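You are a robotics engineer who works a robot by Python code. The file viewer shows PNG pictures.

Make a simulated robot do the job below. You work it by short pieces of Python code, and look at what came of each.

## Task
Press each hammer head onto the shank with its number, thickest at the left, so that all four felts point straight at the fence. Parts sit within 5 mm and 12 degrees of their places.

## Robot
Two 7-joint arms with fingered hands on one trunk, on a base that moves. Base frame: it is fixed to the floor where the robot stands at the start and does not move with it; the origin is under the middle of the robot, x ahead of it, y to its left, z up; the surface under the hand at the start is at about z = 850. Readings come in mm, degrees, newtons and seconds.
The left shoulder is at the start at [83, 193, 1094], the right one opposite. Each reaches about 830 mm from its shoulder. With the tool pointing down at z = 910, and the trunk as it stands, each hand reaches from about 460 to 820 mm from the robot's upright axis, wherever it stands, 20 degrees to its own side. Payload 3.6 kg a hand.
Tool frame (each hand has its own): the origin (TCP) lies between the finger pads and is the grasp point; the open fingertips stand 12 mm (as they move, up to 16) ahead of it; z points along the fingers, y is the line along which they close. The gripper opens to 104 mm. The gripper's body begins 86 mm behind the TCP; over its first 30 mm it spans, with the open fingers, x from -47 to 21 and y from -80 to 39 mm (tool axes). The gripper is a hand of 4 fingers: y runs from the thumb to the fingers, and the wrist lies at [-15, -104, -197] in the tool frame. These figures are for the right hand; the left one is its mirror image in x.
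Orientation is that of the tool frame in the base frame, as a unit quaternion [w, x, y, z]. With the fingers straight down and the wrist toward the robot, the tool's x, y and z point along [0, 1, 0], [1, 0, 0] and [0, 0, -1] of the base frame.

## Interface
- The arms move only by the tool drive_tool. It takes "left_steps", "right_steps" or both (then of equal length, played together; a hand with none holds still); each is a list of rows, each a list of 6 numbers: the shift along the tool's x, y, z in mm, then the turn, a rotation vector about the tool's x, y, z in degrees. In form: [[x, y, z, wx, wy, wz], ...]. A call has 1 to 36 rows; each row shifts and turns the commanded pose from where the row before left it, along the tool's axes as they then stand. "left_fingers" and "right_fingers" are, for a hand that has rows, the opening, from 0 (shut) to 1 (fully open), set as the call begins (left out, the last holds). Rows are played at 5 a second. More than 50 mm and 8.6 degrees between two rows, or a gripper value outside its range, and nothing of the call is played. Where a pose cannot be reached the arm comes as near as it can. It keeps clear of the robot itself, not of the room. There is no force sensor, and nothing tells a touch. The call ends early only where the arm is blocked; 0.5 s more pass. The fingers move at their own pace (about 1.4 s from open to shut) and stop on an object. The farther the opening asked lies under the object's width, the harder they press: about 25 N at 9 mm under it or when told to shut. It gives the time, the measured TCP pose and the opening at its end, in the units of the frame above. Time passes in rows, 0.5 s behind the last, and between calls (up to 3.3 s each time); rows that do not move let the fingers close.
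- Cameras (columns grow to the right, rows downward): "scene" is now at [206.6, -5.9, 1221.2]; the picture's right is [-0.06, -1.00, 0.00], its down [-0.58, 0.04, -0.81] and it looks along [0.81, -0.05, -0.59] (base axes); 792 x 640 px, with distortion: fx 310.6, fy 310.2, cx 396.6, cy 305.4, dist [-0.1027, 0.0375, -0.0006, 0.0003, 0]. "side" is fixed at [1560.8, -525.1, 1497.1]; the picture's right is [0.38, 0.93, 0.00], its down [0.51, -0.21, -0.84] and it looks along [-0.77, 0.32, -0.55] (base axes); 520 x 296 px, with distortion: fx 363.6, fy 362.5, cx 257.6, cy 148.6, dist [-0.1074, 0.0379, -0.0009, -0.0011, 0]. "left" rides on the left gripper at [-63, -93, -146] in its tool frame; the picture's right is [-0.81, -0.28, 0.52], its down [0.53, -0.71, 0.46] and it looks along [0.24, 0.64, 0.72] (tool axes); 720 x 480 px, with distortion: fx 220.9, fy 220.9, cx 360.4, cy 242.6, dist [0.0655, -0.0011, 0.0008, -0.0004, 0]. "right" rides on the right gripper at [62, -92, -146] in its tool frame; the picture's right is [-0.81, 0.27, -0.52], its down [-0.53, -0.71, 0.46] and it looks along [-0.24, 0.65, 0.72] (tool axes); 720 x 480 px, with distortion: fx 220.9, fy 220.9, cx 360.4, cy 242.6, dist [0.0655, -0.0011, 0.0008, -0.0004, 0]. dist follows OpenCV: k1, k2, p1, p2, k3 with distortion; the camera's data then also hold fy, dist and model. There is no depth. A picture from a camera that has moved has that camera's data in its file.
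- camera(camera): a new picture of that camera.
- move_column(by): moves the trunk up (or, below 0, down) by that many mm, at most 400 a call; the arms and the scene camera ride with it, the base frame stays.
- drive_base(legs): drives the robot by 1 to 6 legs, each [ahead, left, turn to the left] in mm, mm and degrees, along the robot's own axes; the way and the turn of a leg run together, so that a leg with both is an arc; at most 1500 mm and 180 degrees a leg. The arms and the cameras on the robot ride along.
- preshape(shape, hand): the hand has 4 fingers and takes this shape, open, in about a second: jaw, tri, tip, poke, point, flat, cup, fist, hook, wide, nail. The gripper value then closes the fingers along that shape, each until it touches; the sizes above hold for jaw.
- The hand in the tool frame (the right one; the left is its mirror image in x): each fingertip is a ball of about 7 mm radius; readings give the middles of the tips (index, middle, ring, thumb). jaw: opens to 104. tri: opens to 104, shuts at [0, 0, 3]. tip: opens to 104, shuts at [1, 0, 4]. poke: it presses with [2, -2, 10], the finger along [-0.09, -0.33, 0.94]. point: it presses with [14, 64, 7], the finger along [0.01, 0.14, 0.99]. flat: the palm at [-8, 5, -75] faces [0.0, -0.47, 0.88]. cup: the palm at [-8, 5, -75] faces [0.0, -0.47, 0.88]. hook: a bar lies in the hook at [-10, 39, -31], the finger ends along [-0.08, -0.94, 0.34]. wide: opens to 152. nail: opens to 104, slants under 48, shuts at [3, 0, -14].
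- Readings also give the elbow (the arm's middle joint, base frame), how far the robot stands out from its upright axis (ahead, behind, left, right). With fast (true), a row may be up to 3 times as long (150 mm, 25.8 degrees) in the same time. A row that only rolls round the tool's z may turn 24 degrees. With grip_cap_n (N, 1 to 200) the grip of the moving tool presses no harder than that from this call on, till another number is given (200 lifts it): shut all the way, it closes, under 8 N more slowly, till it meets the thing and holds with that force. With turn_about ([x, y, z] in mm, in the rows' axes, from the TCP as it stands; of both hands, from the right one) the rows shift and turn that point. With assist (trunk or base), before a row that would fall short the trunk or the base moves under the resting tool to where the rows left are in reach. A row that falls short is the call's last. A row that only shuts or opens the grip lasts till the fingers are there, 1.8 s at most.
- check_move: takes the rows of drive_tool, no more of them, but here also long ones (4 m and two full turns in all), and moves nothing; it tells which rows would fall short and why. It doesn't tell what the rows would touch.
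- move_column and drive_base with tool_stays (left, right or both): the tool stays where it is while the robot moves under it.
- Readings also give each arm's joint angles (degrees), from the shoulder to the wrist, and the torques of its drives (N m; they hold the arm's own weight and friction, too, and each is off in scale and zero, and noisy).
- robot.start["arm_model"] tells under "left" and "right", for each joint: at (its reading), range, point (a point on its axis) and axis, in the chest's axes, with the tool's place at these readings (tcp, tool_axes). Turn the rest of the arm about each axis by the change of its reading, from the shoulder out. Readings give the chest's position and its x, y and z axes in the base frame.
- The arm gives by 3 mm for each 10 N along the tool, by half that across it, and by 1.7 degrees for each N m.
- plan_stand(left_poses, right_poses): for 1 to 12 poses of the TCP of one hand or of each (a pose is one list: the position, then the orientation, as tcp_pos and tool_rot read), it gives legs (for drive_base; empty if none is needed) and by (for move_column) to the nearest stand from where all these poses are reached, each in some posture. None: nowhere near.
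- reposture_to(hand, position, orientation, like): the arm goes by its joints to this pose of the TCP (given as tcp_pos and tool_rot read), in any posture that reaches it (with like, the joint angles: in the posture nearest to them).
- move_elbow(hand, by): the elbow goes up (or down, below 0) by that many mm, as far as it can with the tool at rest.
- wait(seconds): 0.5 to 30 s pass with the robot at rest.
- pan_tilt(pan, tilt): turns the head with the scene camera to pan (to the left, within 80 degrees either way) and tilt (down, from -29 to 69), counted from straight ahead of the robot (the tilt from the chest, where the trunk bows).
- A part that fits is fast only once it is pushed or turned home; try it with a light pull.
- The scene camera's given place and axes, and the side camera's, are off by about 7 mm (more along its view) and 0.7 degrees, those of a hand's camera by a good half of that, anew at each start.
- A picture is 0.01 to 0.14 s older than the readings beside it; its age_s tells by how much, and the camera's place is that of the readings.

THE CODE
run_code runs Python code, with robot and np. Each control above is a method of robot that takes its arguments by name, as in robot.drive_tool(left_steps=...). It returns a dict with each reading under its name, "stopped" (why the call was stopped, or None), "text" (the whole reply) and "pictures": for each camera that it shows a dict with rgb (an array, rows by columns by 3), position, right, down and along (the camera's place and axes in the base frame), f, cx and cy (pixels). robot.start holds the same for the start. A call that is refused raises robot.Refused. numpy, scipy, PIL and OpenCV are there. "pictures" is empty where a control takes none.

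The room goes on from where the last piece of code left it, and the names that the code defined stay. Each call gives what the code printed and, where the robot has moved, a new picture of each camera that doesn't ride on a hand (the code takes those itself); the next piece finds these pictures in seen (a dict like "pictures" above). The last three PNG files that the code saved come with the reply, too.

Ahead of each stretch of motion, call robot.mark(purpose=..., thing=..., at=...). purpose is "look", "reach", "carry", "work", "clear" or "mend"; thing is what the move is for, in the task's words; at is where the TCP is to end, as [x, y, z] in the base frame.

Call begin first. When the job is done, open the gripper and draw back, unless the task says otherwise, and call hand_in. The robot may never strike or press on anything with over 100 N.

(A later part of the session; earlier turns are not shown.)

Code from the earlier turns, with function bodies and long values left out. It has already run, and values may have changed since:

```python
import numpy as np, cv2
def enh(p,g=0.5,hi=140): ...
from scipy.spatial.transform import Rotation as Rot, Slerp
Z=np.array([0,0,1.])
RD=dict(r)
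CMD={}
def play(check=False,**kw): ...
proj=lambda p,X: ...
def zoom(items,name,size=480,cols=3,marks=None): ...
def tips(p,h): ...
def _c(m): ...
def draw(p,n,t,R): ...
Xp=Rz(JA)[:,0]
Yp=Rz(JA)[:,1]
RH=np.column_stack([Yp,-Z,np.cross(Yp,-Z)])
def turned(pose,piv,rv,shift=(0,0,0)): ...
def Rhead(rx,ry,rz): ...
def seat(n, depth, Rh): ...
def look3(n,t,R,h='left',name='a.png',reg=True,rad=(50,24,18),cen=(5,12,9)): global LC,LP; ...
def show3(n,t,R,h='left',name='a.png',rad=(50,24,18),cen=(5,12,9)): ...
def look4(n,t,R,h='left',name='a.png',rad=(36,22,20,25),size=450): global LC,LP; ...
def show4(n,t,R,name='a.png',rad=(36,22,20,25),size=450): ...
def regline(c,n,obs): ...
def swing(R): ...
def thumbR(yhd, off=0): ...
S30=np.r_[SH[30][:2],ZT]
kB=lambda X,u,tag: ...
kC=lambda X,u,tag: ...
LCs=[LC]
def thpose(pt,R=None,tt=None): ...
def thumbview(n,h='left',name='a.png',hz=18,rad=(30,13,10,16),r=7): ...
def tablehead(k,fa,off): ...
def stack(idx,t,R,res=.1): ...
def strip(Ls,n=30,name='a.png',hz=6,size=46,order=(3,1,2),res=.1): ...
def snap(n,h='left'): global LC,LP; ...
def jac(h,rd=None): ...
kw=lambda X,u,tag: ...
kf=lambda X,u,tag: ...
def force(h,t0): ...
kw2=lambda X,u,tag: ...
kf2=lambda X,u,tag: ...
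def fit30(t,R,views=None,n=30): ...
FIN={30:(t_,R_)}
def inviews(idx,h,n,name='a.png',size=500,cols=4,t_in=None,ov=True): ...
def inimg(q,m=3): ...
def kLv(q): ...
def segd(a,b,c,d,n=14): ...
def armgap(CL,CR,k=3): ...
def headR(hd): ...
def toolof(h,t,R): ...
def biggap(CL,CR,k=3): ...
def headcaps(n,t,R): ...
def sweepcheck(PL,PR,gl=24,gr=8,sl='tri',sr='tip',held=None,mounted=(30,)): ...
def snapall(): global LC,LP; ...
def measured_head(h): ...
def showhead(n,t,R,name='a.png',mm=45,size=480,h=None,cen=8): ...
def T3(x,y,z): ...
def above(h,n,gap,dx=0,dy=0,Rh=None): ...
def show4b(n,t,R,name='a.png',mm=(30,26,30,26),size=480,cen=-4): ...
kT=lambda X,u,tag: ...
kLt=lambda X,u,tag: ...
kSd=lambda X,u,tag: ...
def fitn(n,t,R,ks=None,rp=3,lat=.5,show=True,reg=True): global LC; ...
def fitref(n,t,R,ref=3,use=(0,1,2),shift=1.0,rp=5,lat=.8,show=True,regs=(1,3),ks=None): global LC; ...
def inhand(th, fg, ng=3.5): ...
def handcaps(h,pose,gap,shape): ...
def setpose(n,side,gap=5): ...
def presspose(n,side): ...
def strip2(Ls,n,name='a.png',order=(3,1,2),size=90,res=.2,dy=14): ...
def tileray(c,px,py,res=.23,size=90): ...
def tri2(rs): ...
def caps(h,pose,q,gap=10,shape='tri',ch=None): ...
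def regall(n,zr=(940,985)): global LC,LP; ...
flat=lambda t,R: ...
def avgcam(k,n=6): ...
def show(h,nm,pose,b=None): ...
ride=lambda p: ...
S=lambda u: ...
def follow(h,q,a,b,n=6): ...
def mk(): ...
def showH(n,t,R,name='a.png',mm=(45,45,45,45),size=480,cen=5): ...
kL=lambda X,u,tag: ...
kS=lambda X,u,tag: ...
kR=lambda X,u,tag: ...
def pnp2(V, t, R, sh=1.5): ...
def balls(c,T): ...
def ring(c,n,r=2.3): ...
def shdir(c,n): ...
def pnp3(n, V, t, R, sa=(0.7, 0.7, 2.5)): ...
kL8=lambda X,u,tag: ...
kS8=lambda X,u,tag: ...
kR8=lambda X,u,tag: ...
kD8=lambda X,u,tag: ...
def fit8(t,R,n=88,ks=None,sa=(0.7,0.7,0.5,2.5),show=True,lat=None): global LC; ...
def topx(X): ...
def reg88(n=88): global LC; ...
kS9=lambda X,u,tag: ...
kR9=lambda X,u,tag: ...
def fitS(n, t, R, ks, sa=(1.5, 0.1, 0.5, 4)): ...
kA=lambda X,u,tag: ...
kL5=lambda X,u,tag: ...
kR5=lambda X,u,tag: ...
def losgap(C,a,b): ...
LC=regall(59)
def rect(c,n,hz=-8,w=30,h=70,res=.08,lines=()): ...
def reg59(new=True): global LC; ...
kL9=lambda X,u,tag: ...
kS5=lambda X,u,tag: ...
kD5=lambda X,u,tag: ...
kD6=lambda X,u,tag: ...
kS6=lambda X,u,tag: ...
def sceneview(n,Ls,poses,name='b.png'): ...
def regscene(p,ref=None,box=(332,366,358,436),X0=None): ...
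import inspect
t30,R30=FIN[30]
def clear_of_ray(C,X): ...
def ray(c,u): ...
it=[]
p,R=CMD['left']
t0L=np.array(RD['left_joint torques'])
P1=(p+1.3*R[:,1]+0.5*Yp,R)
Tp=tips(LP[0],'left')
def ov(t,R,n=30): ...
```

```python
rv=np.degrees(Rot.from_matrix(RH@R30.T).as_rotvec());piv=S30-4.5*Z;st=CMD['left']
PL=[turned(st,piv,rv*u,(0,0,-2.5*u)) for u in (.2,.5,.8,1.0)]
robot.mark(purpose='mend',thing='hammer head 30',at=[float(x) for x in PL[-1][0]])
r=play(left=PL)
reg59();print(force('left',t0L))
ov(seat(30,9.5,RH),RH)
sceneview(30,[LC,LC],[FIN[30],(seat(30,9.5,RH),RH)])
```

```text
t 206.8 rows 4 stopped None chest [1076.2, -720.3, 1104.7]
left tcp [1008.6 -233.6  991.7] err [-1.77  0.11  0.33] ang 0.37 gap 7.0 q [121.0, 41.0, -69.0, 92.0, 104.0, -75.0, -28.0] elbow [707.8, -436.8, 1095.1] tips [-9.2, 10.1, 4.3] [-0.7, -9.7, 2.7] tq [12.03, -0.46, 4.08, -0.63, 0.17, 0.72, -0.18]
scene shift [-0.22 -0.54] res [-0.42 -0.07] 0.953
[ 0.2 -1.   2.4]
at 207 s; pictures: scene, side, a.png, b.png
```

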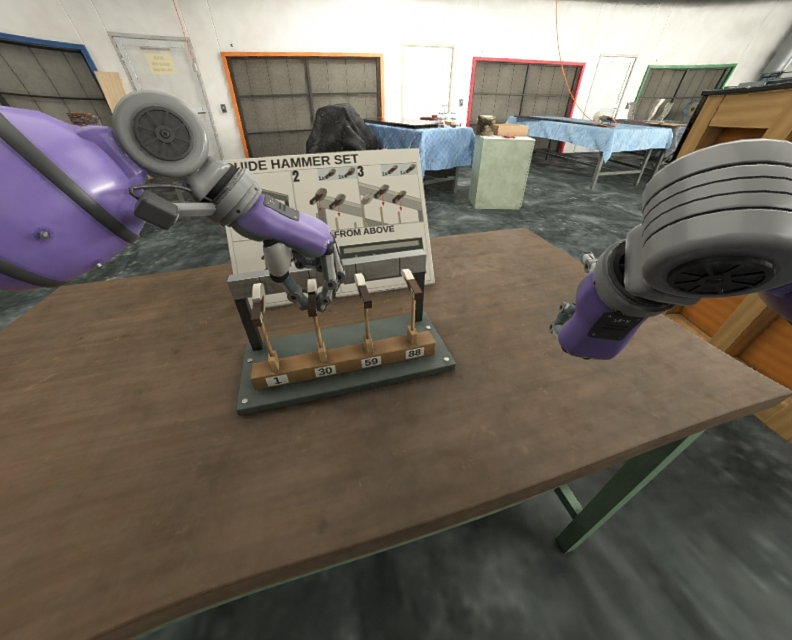

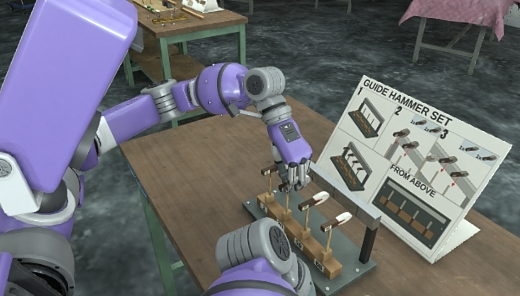

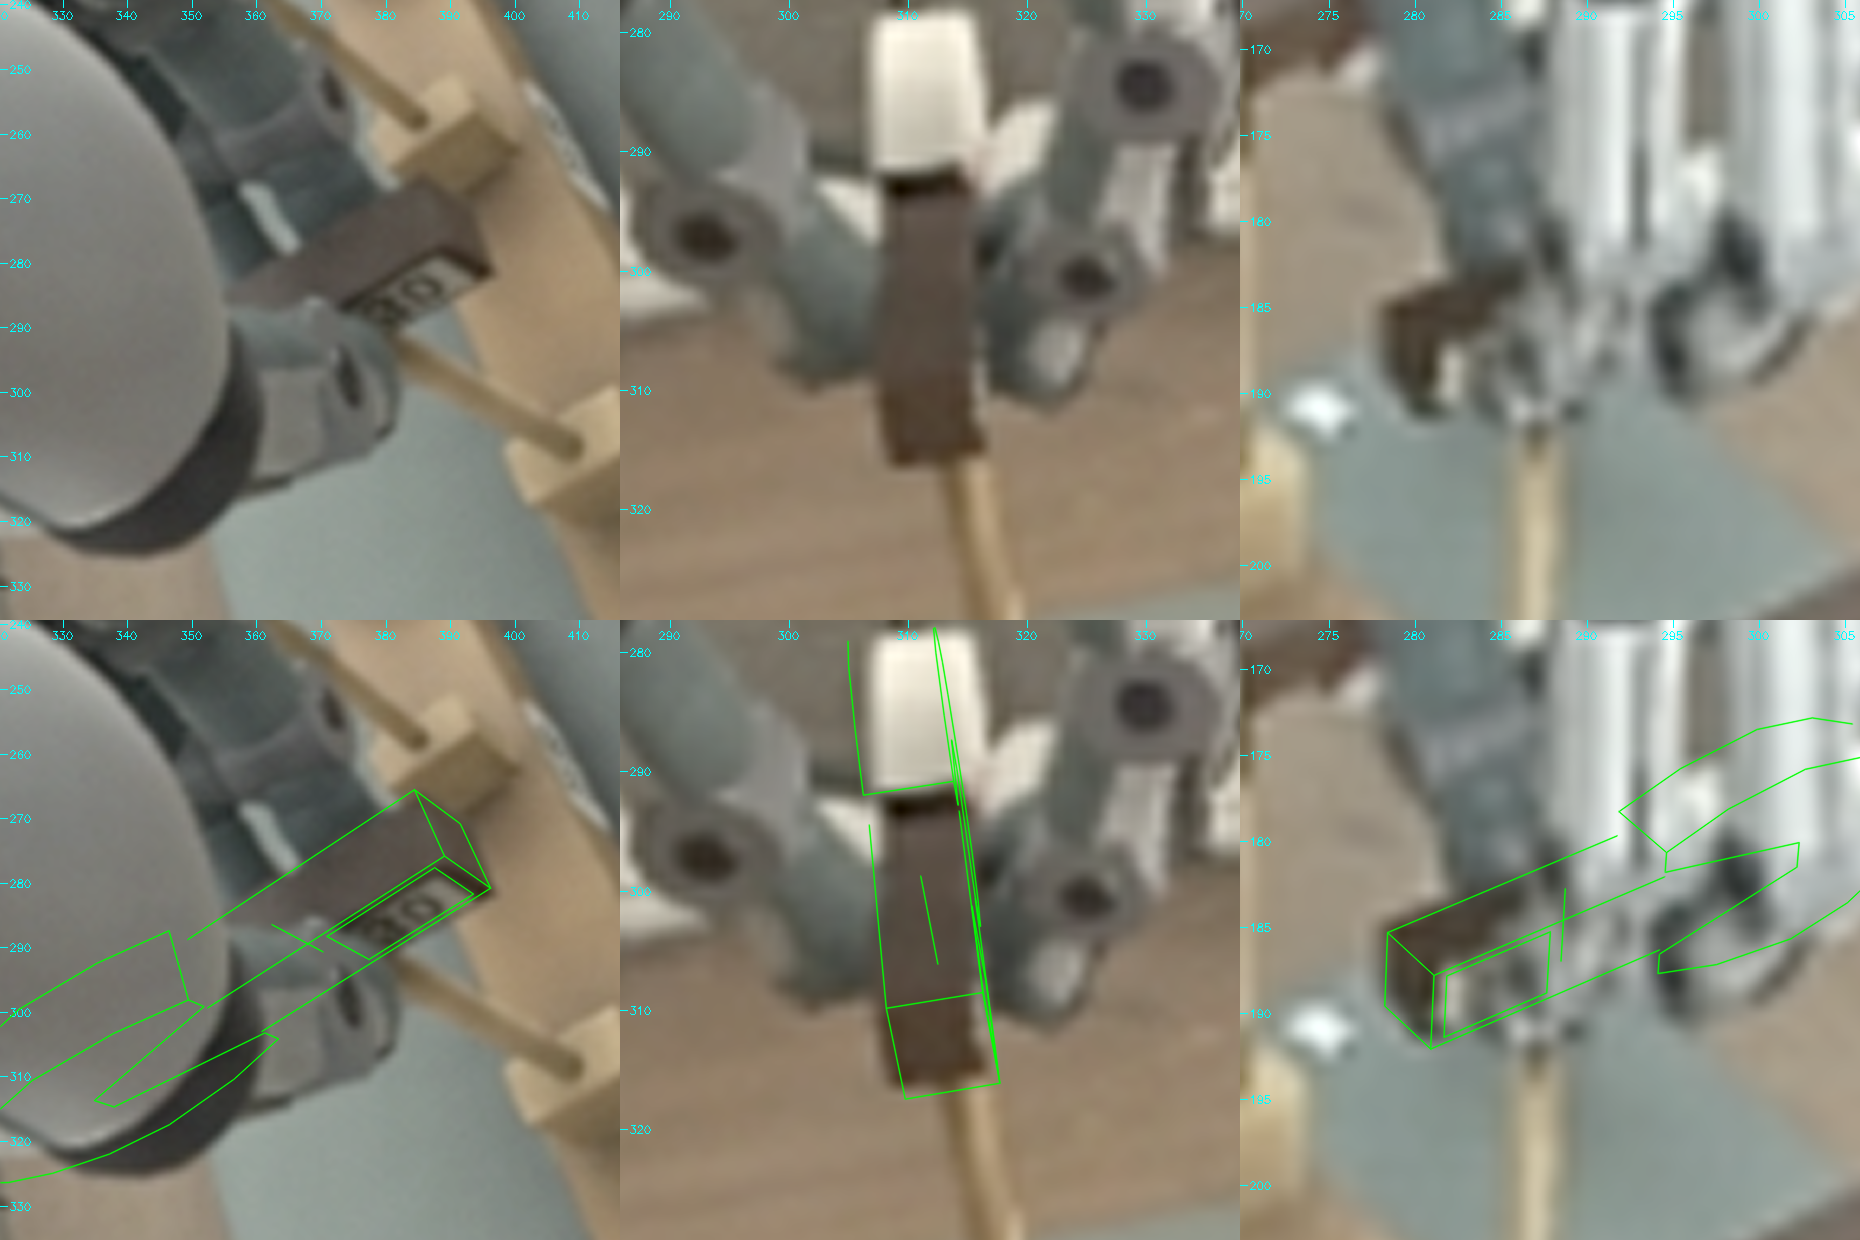

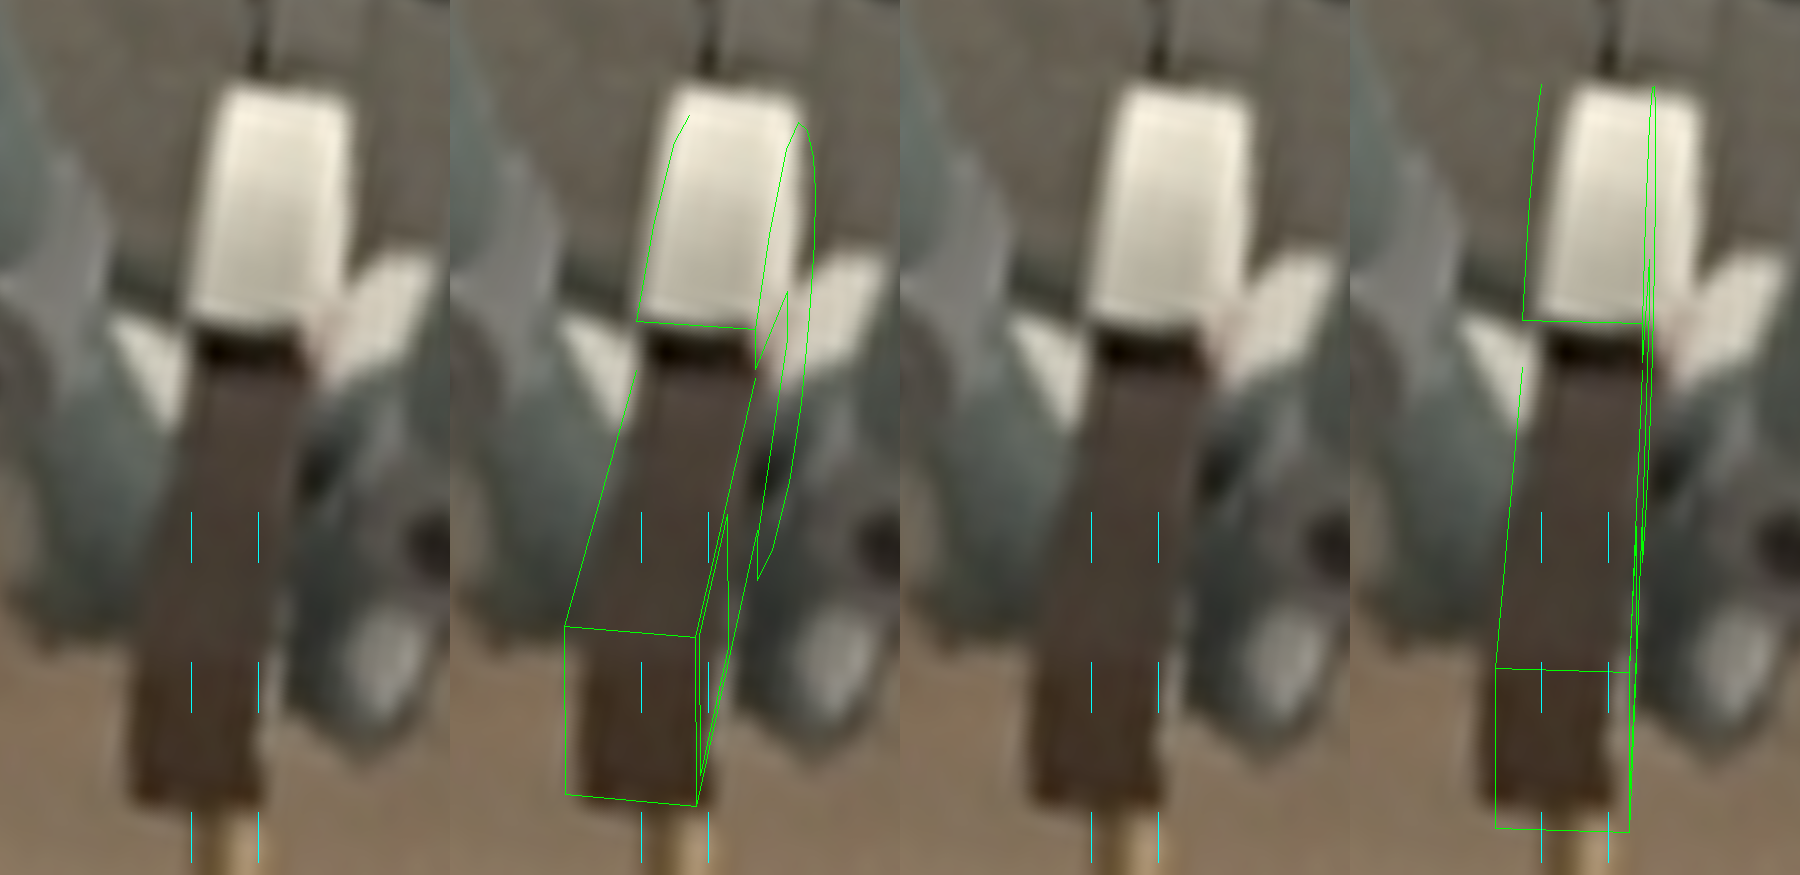

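```python
kS3=lambda X,u,tag:(tag in('wood','woodfar') and X[0]<-17) or (tag in('felt','feltfar') and X[1]<0)
kL3=lambda X,u,tag:tag in('wood','woodfar') and X[0]<-9
kD3=lambda X,u,tag:tag in('wood','woodfar') and X[0]<-15
Rg=Rhead(-2,0,-3.5)
tA,RA=fitS(30,seat(30,9.5,Rg),Rg,(kL3,kS3,kD3,None))
sceneview(30,[LC,LCs[-2]],[(tA,RA),FIN[30]])
print(RD['left_fingertips'],RD['left_finger_gap'])
```

```text
scene only: mouth dX 0.16 dY 2.29 gap -9.49 | rot about X -2.8 Y 0.1 Z -3.9
 fit n [32, 41, 11] rms 0.35 sd [0.2  0.18 0.33 0.99 1.43 0.5 ] shift [-0.    0.    1.26 -0.48 -0.01  0.24]
mouth dX -0.20 dY 2.29 gap -9.45 | rot about X -2.4 Y 2.0 Z -3.5
[[-9.2, 10.1, 4.3], [7.7, 11.0, 3.6], [24.8, -6.2, -64.1], [-0.7, -9.7, 2.7]] 7.0
at 207 s; pictures: a.png, b.png
```

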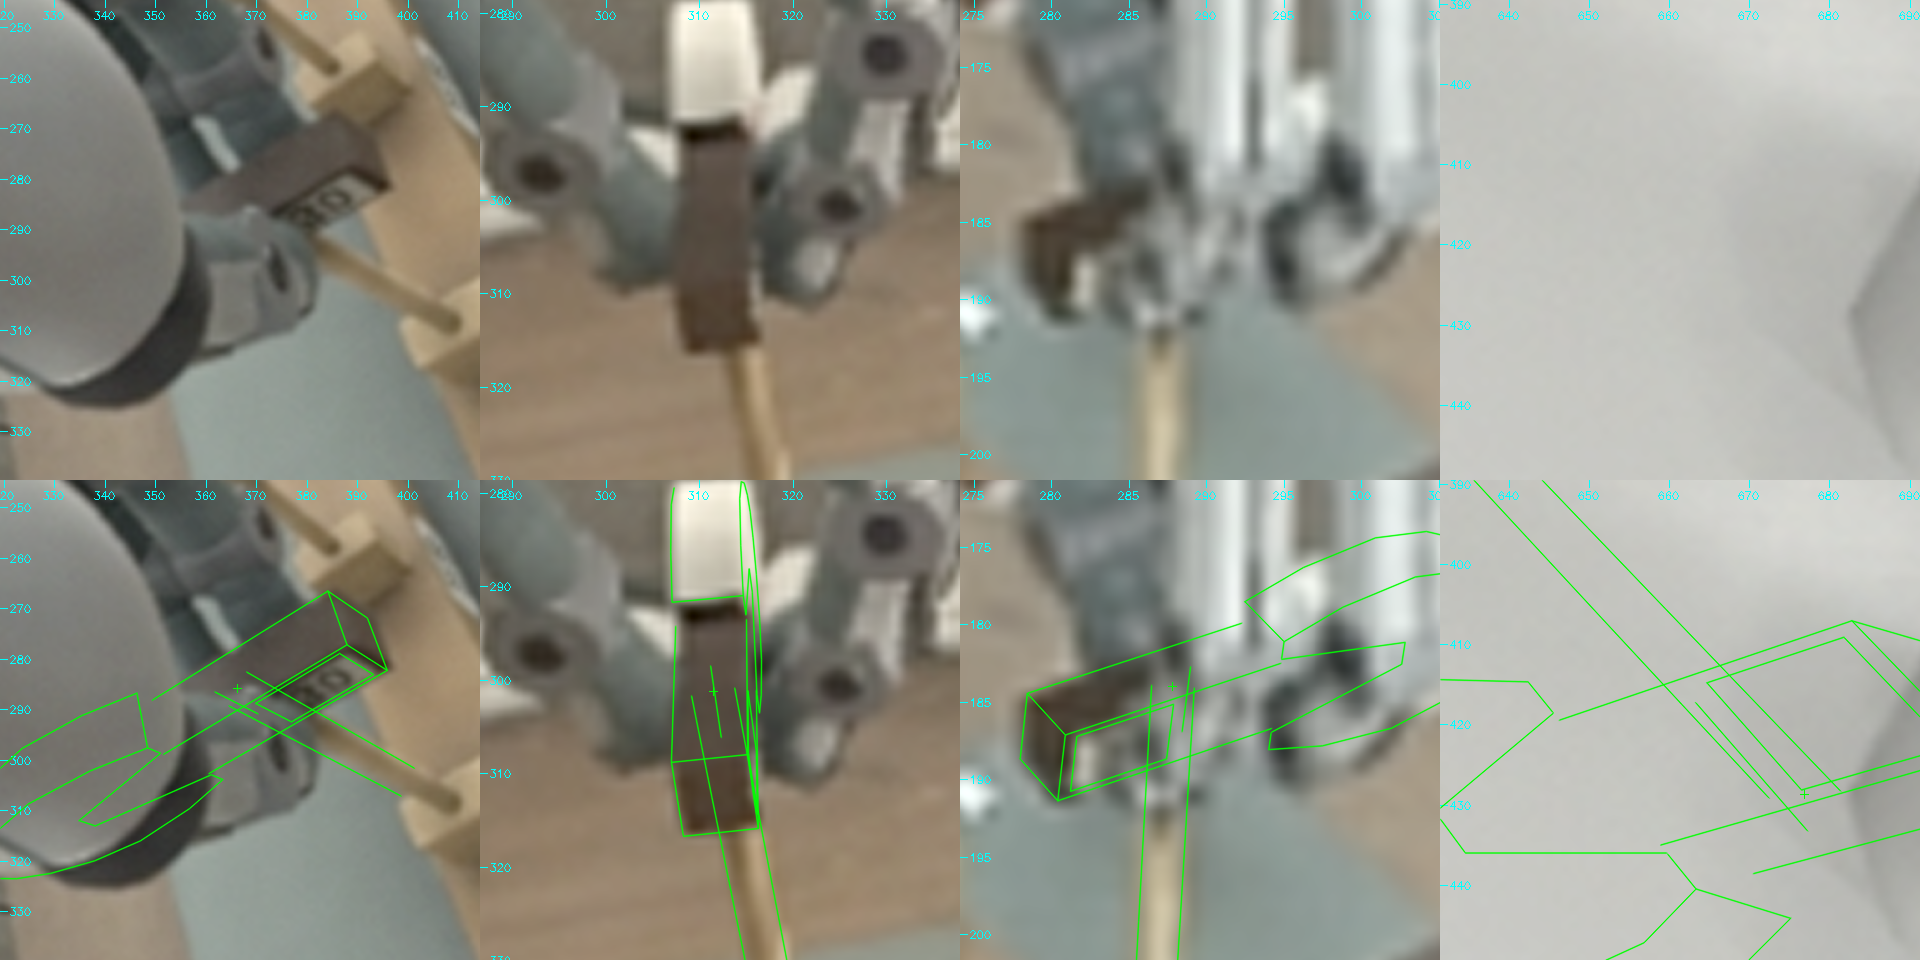

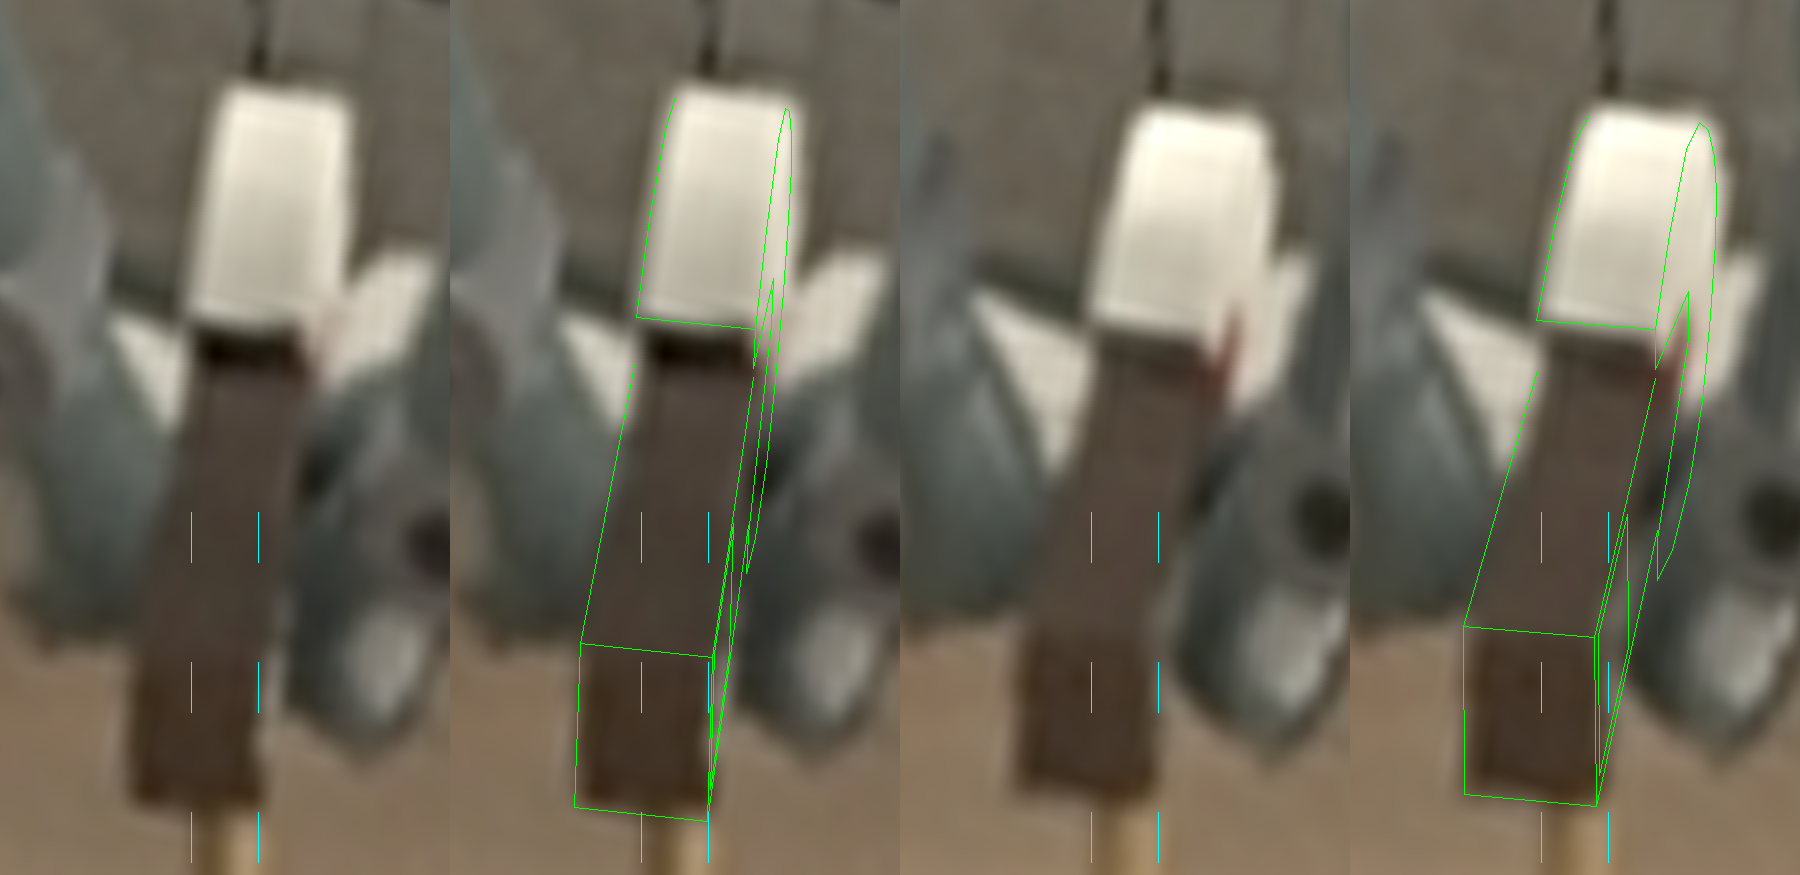

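```python
rv=4.3*Z+2.5*Xp;st=CMD['left']
PL=[turned(st,piv,rv*u,(0,0,-2.5*u)) for u in (.3,.7,1.0)]
robot.mark(purpose='mend',thing='hammer head 30',at=[float(x) for x in PL[-1][0]])
r=play(left=PL,grip_cap_n=22)
reg59();print(force('left',t0L))
Rg=Rhead(-1,0,-1)
tA,RA=fitS(30,seat(30,9.5,Rg),Rg,(kL3,kS3,kD3,None))
sceneview(30,[LC,LC],[(tA,RA),(seat(30,9.5,RH),RH)])
print(RD['left_fingertips'],RD['left_finger_gap'])
```

```text
t 207.8 rows 3 stopped None chest [1078.0, -720.4, 1103.8]
left tcp [1010.3 -234.9  991.3] err [-0.02 -1.08  2.38] ang 0.16 gap 6.3 q [121.0, 43.0, -70.0, 97.0, 99.0, -72.0, -21.0] elbow [698.7, -441.4, 1096.7] tips [-8.9, 9.4, 3.9] [-0.2, -10.6, 2.2] tq [10.55, 0.18, 2.65, -0.89, -0.47, 0.66, -0.17]
scene shift [-0.33 -0.59] res [-0.47 -0.07] 0.971
[ 0.5 -2.8  6. ]
scene only: mouth dX 0.40 dY 2.30 gap -9.10 | rot about X 1.1 Y -0.2 Z 2.0
 fit n [38, 41, 12] rms 0.48 sd [0.2  0.18 0.34 1.01 1.41 0.58] shift [ 0.   -0.    2.02  1.52  0.07  0.2 ]
mouth dX 0.06 dY 2.29 gap -9.01 | rot about X 1.5 Y 1.4 Z 2.5
[[-8.9, 9.4, 3.9], [11.1, 9.7, 3.4], [25.8, -3.9, -65.4], [-0.2, -10.6, 2.2]] 6.3
at 208 s; pictures: scene, side, a.png, b.png
```

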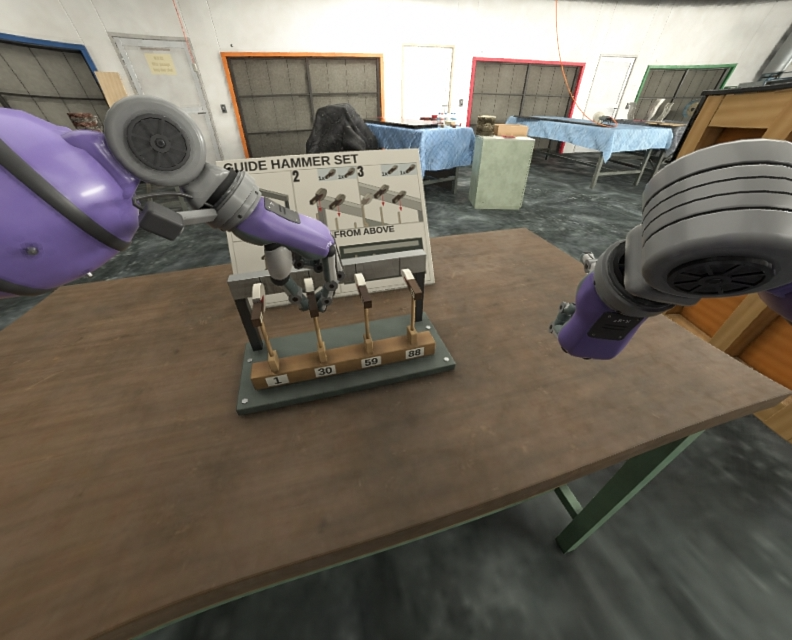

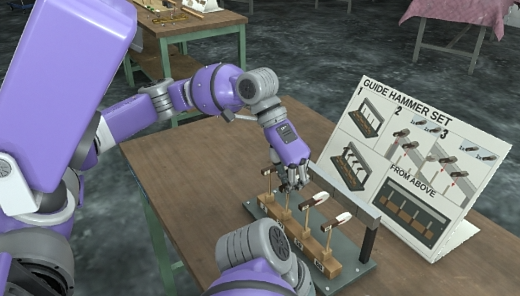

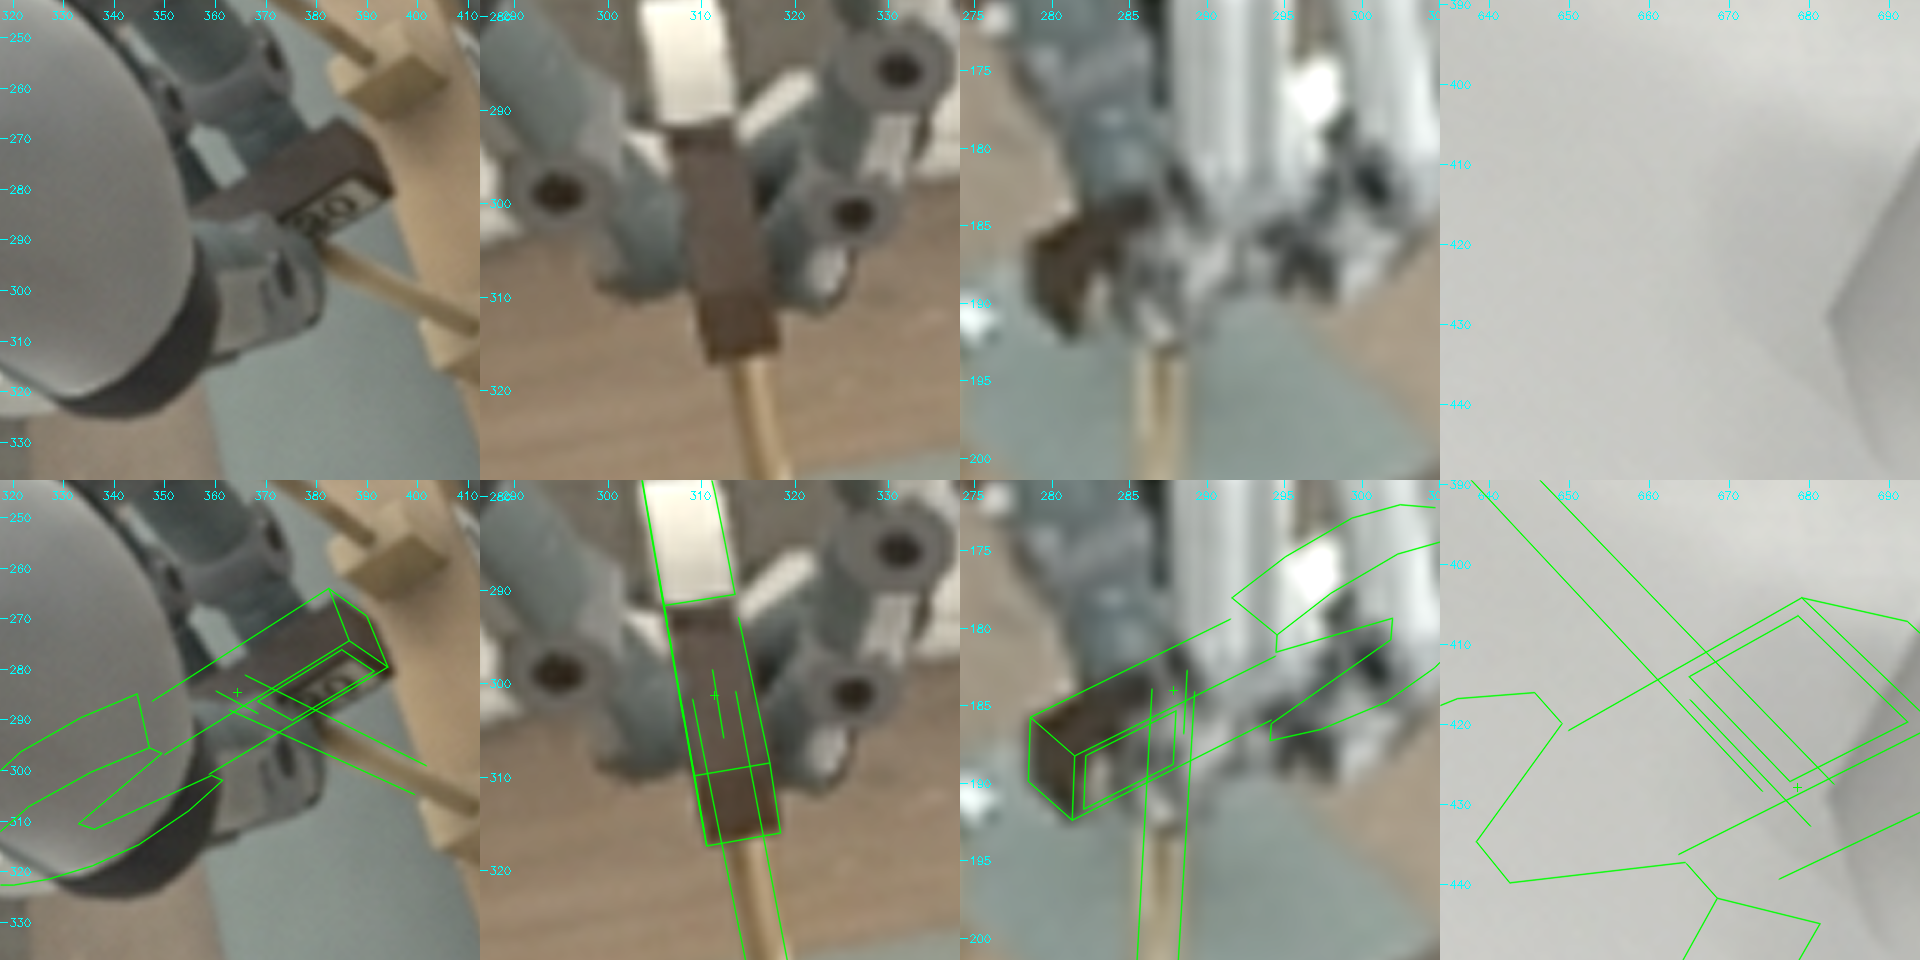

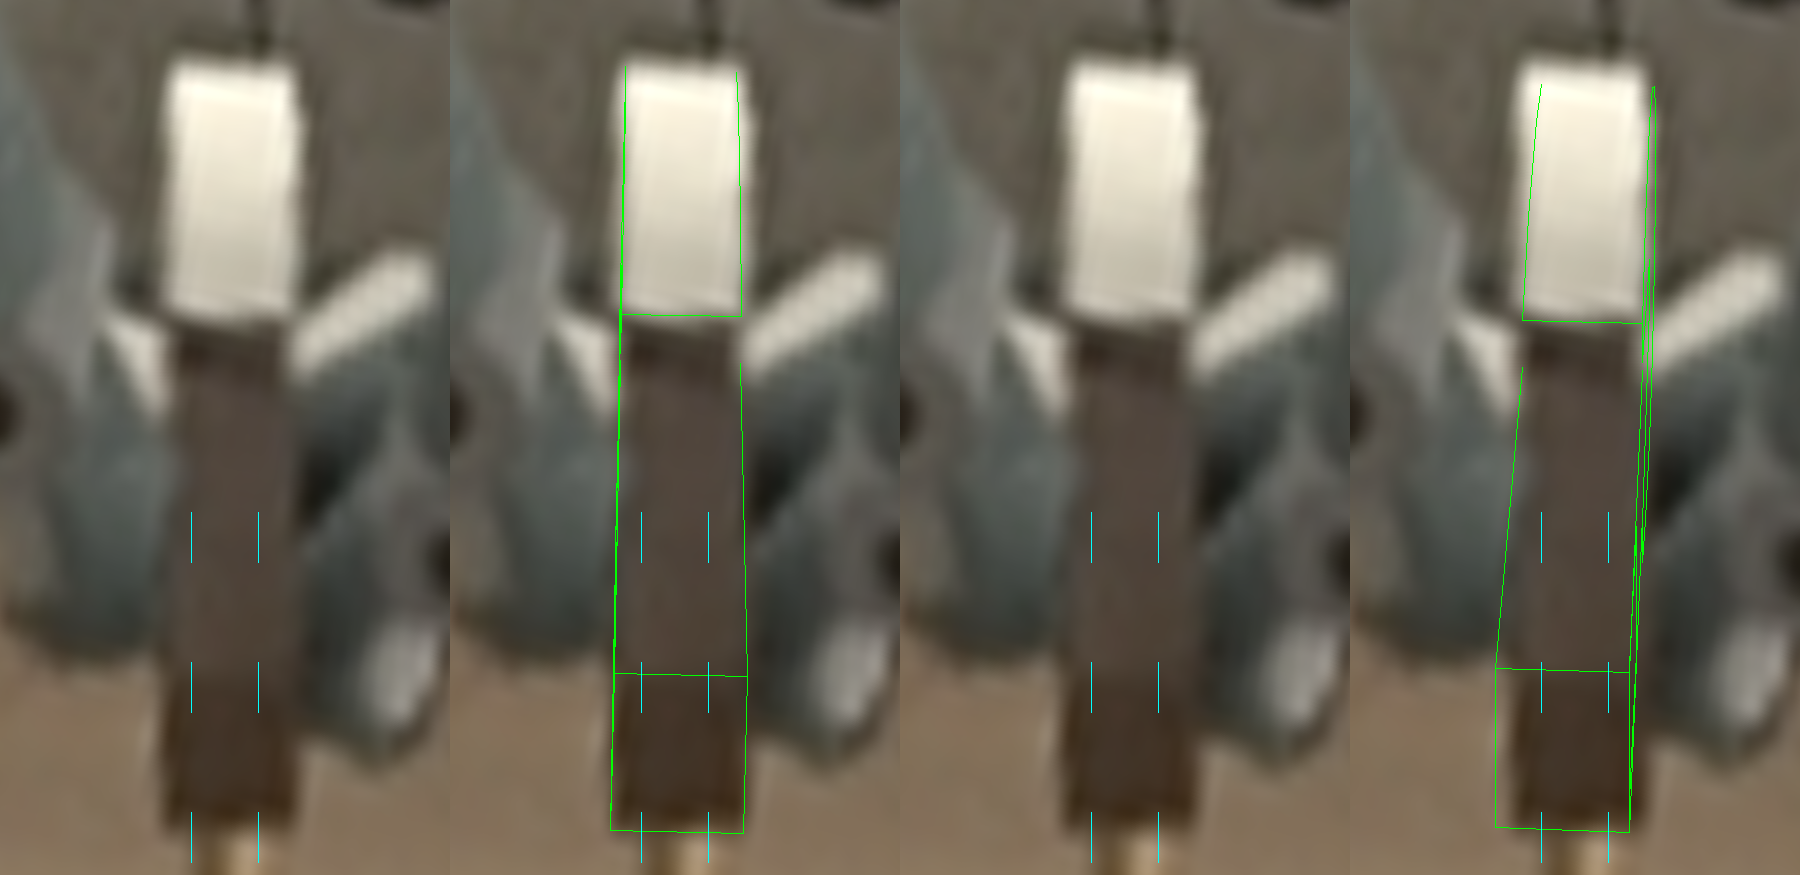

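```python
rv=-1.8*Z-0.8*Xp;st=CMD['left']
PL=[turned(st,piv,rv*u,np.array([0,0,-3.5])*u+(0.5*Yp-0.3*Xp)*u) for u in (.5,1.0)]
robot.mark(purpose='mend',thing='hammer head 30',at=[float(x) for x in PL[-1][0]])
r=play(left=PL)
reg59();print(force('left',t0L))
Rg=Rhead(0,0,0.5)
tA,RA=fitS(30,seat(30,9.5,Rg),Rg,(kL3,kS3,kD3,None))
sceneview(30,[LC,LC],[(tA,RA),(seat(30,9.5,RH),RH)])
print(RD['left_fingertips'],RD['left_finger_gap'])
```

```text
t 208.5 rows 2 stopped None chest [1078.0, -720.9, 1103.8]
left tcp [1009.5 -235.8  990.3] err [-0.46 -2.41  4.9 ] ang 0.61 gap 6.5 q [121.0, 43.0, -70.0, 96.0, 100.0, -72.0, -24.0] elbow [702.9, -443.7, 1091.6] tips [-8.9, 9.4, 3.9] [-0.2, -10.6, 2.2] tq [8.58, -0.77, 1.16, -1.01, -0.6, -0.05, -0.28]
scene shift [-0.2  -0.65] res [-0.46 -0.11] 0.941
[-1.  -2.8 10.3]
scene only: mouth dX 0.16 dY 2.30 gap -9.17 | rot about X 0.8 Y 0.3 Z 2.5
 fit n [38, 43, 12] rms 0.46 sd [0.19 0.18 0.34 1.01 1.37 0.56] shift [ 0.   -0.    0.68 -0.08  0.06  0.31]
mouth dX 0.08 dY 2.29 gap -9.14 | rot about X 1.0 Y 0.7 Z 2.6
[[-8.9, 9.4, 3.9], [11.1, 9.7, 3.4], [25.8, -3.9, -65.4], [-0.2, -10.6, 2.2]] 6.5
at 208 s; pictures: scene, side, a.png, b.png
```

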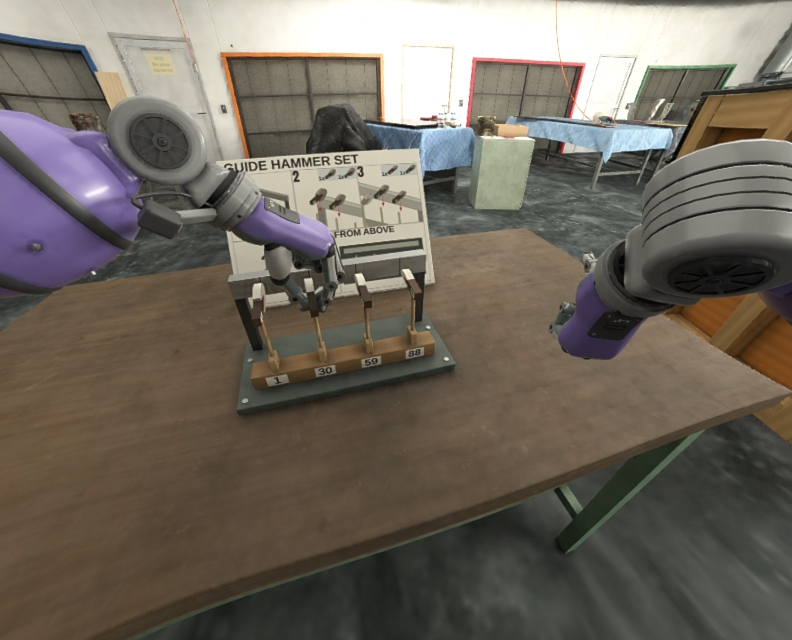

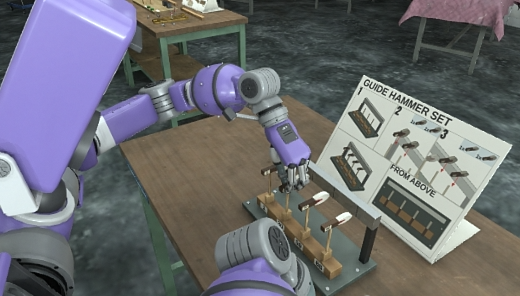

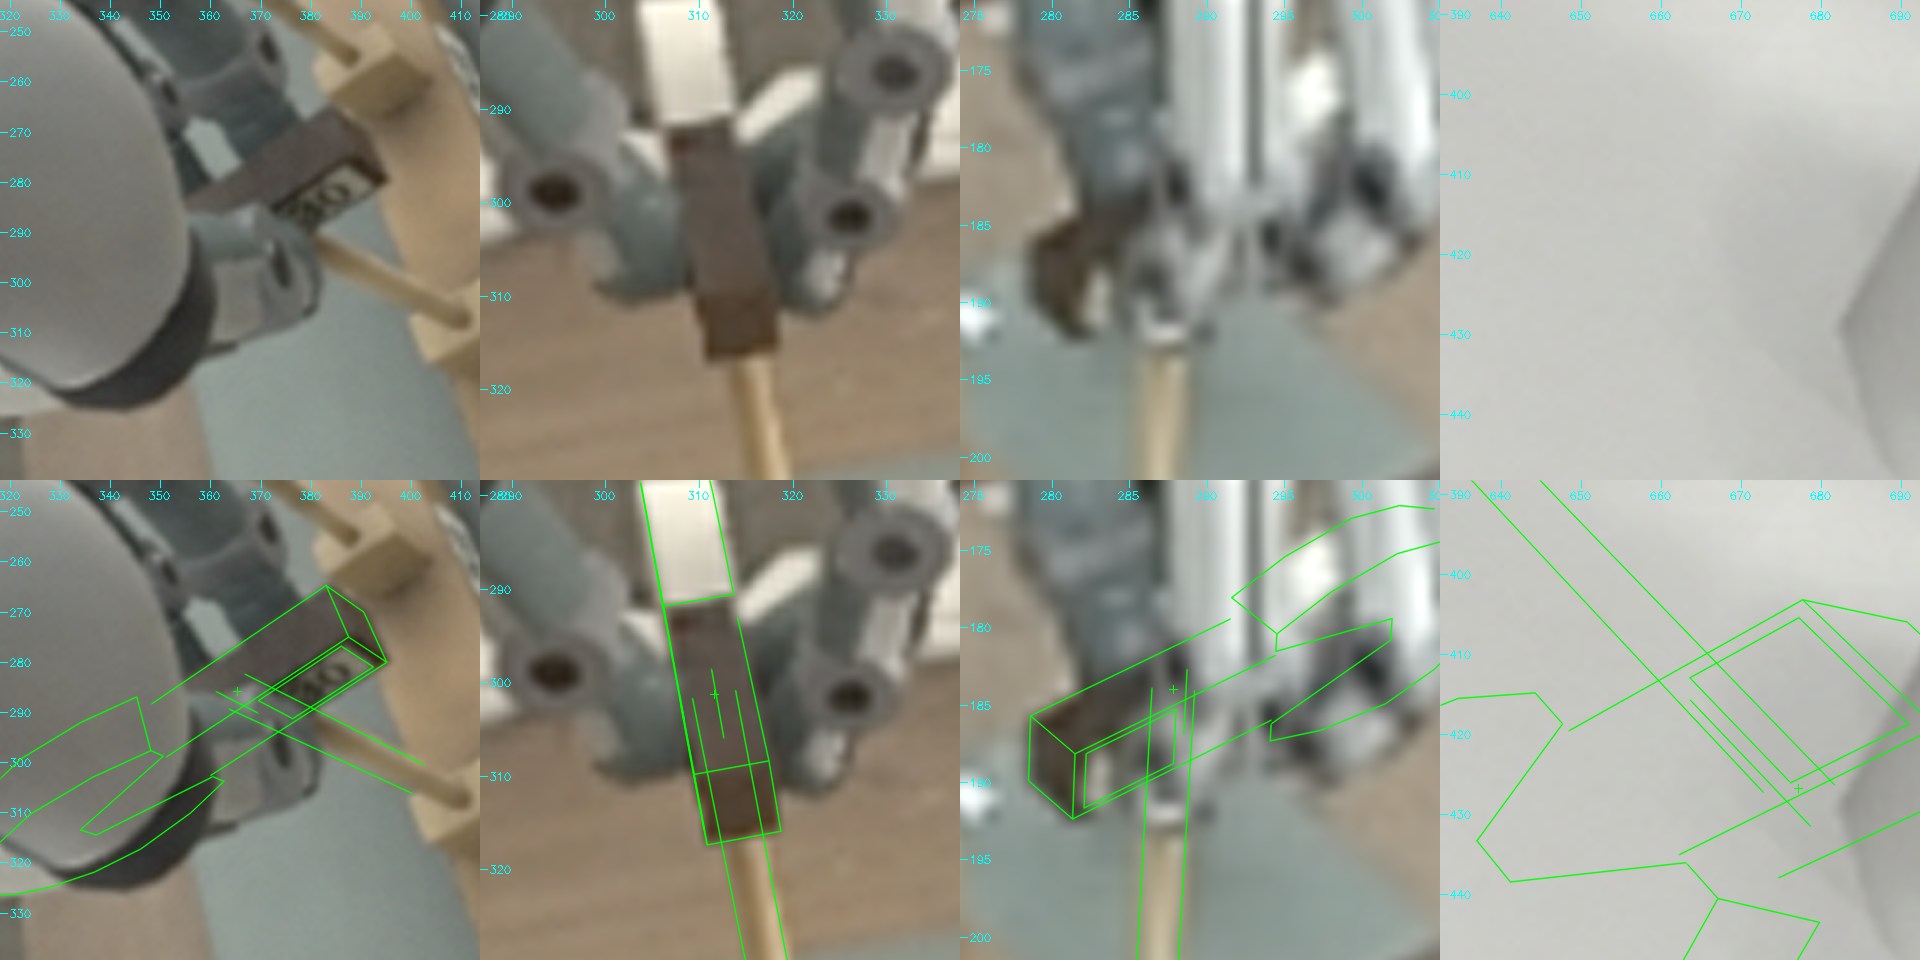

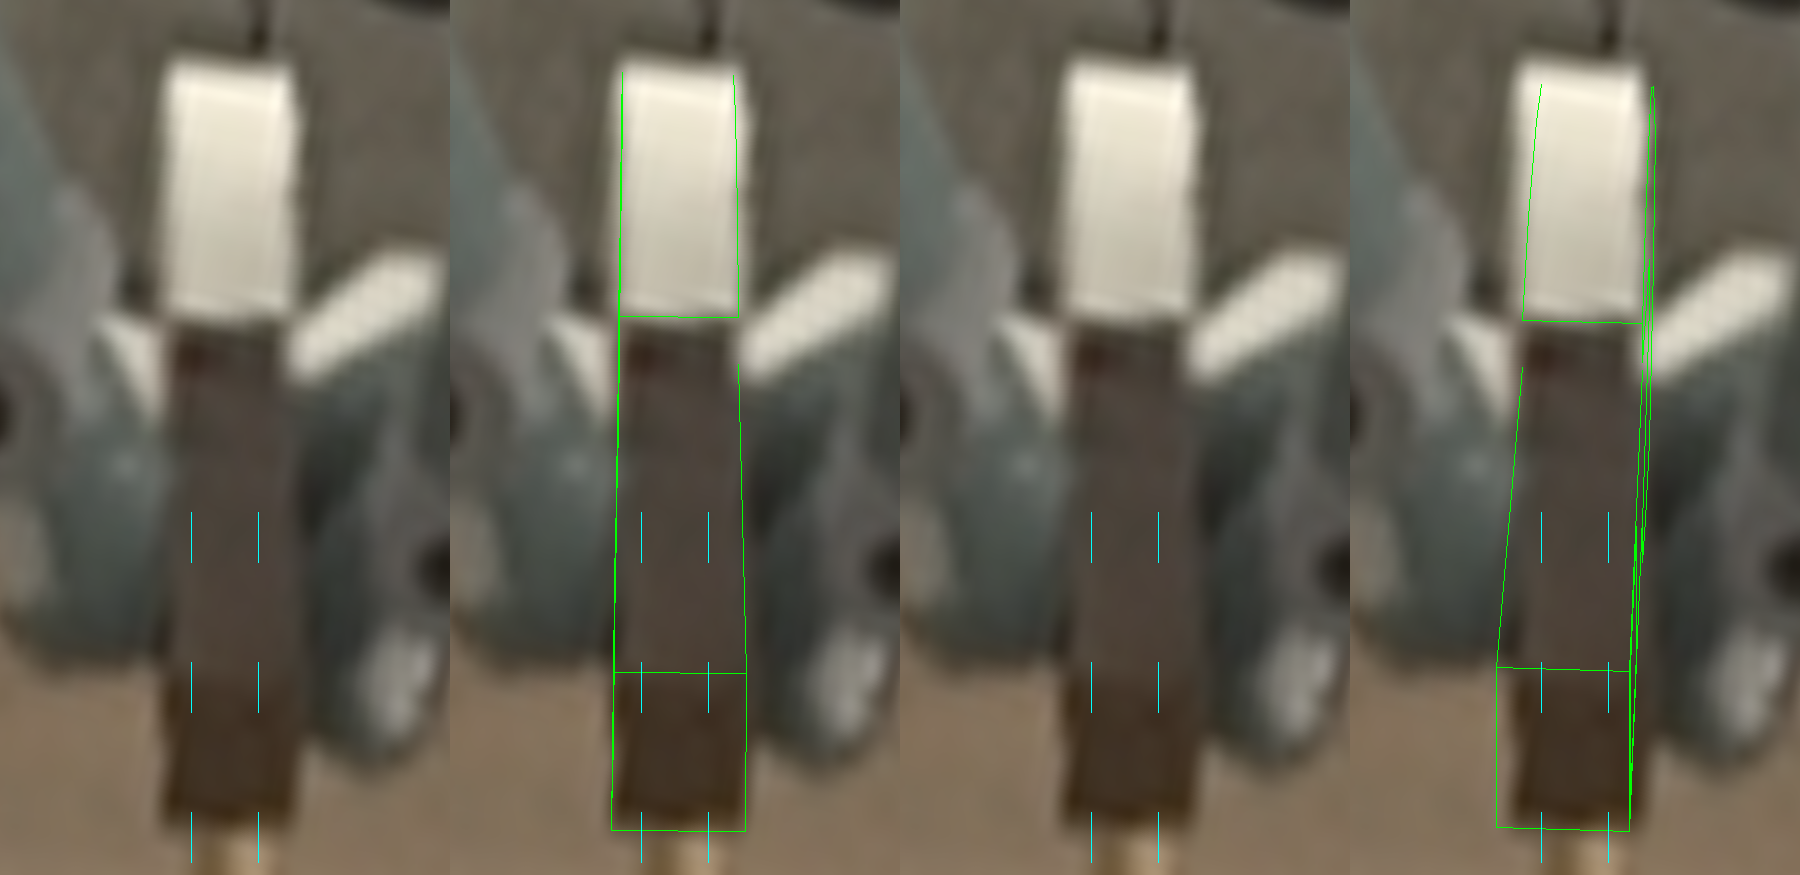

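```python
rv=-2.4*Z;st=CMD['left']
PL=[turned(st,piv,rv*u,np.array([0,0,dz])) for u,dz in ((.6,2.5),(1,5.5),(1,7.5))]
robot.mark(purpose='mend',thing='hammer head 30',at=[float(x) for x in PL[-1][0]])
r=play(left=PL)
reg59();print(force('left',t0L))
Rg=Rhead(0,0,0.5)
tA,RA=fitS(30,seat(30,9.5,Rg),Rg,(kL3,kS3,kD3,None))
sceneview(30,[LC,LC],[(tA,RA),(seat(30,9.5,RH),RH)])
print(RD['left_fingertips'],RD['left_finger_gap'])
```

```text
t 209.2 rows 3 stopped None chest [1078.1, -719.9, 1103.6]
left tcp [1009.7 -235.   992. ] err [-0.32 -1.59 -0.9 ] ang 0.20 gap 6.5 q [121.0, 42.0, -69.0, 94.0, 102.0, -74.0, -27.0] elbow [703.2, -442.5, 1095.0] tips [-8.1, 11.3, 4.2] [-0.3, -9.0, 2.0] tq [14.21, -0.88, 5.04, -1.09, -0.15, 1.24, -0.15]
scene shift [-0.33 -0.6 ] res [-0.39 -0.09] 0.986
[-1.3 -3.1 -0.8]
scene only: mouth dX 0.23 dY 2.29 gap -9.29 | rot about X 1.1 Y -0.2 Z 2.4
 fit n [42, 43, 12] rms 0.42 sd [0.19 0.18 0.35 1.01 1.36 0.54] shift [-0.    0.    1.39 -0.34  0.1   0.26]
mouth dX -0.42 dY 2.29 gap -9.21 | rot about X 1.3 Y 3.2 Z 3.2
[[-8.1, 11.3, 4.2], [11.1, 9.7, 3.4], [25.8, -3.9, -65.4], [-0.3, -9.0, 2.0]] 6.5
at 209 s; pictures: scene, side, a.png, b.png
```

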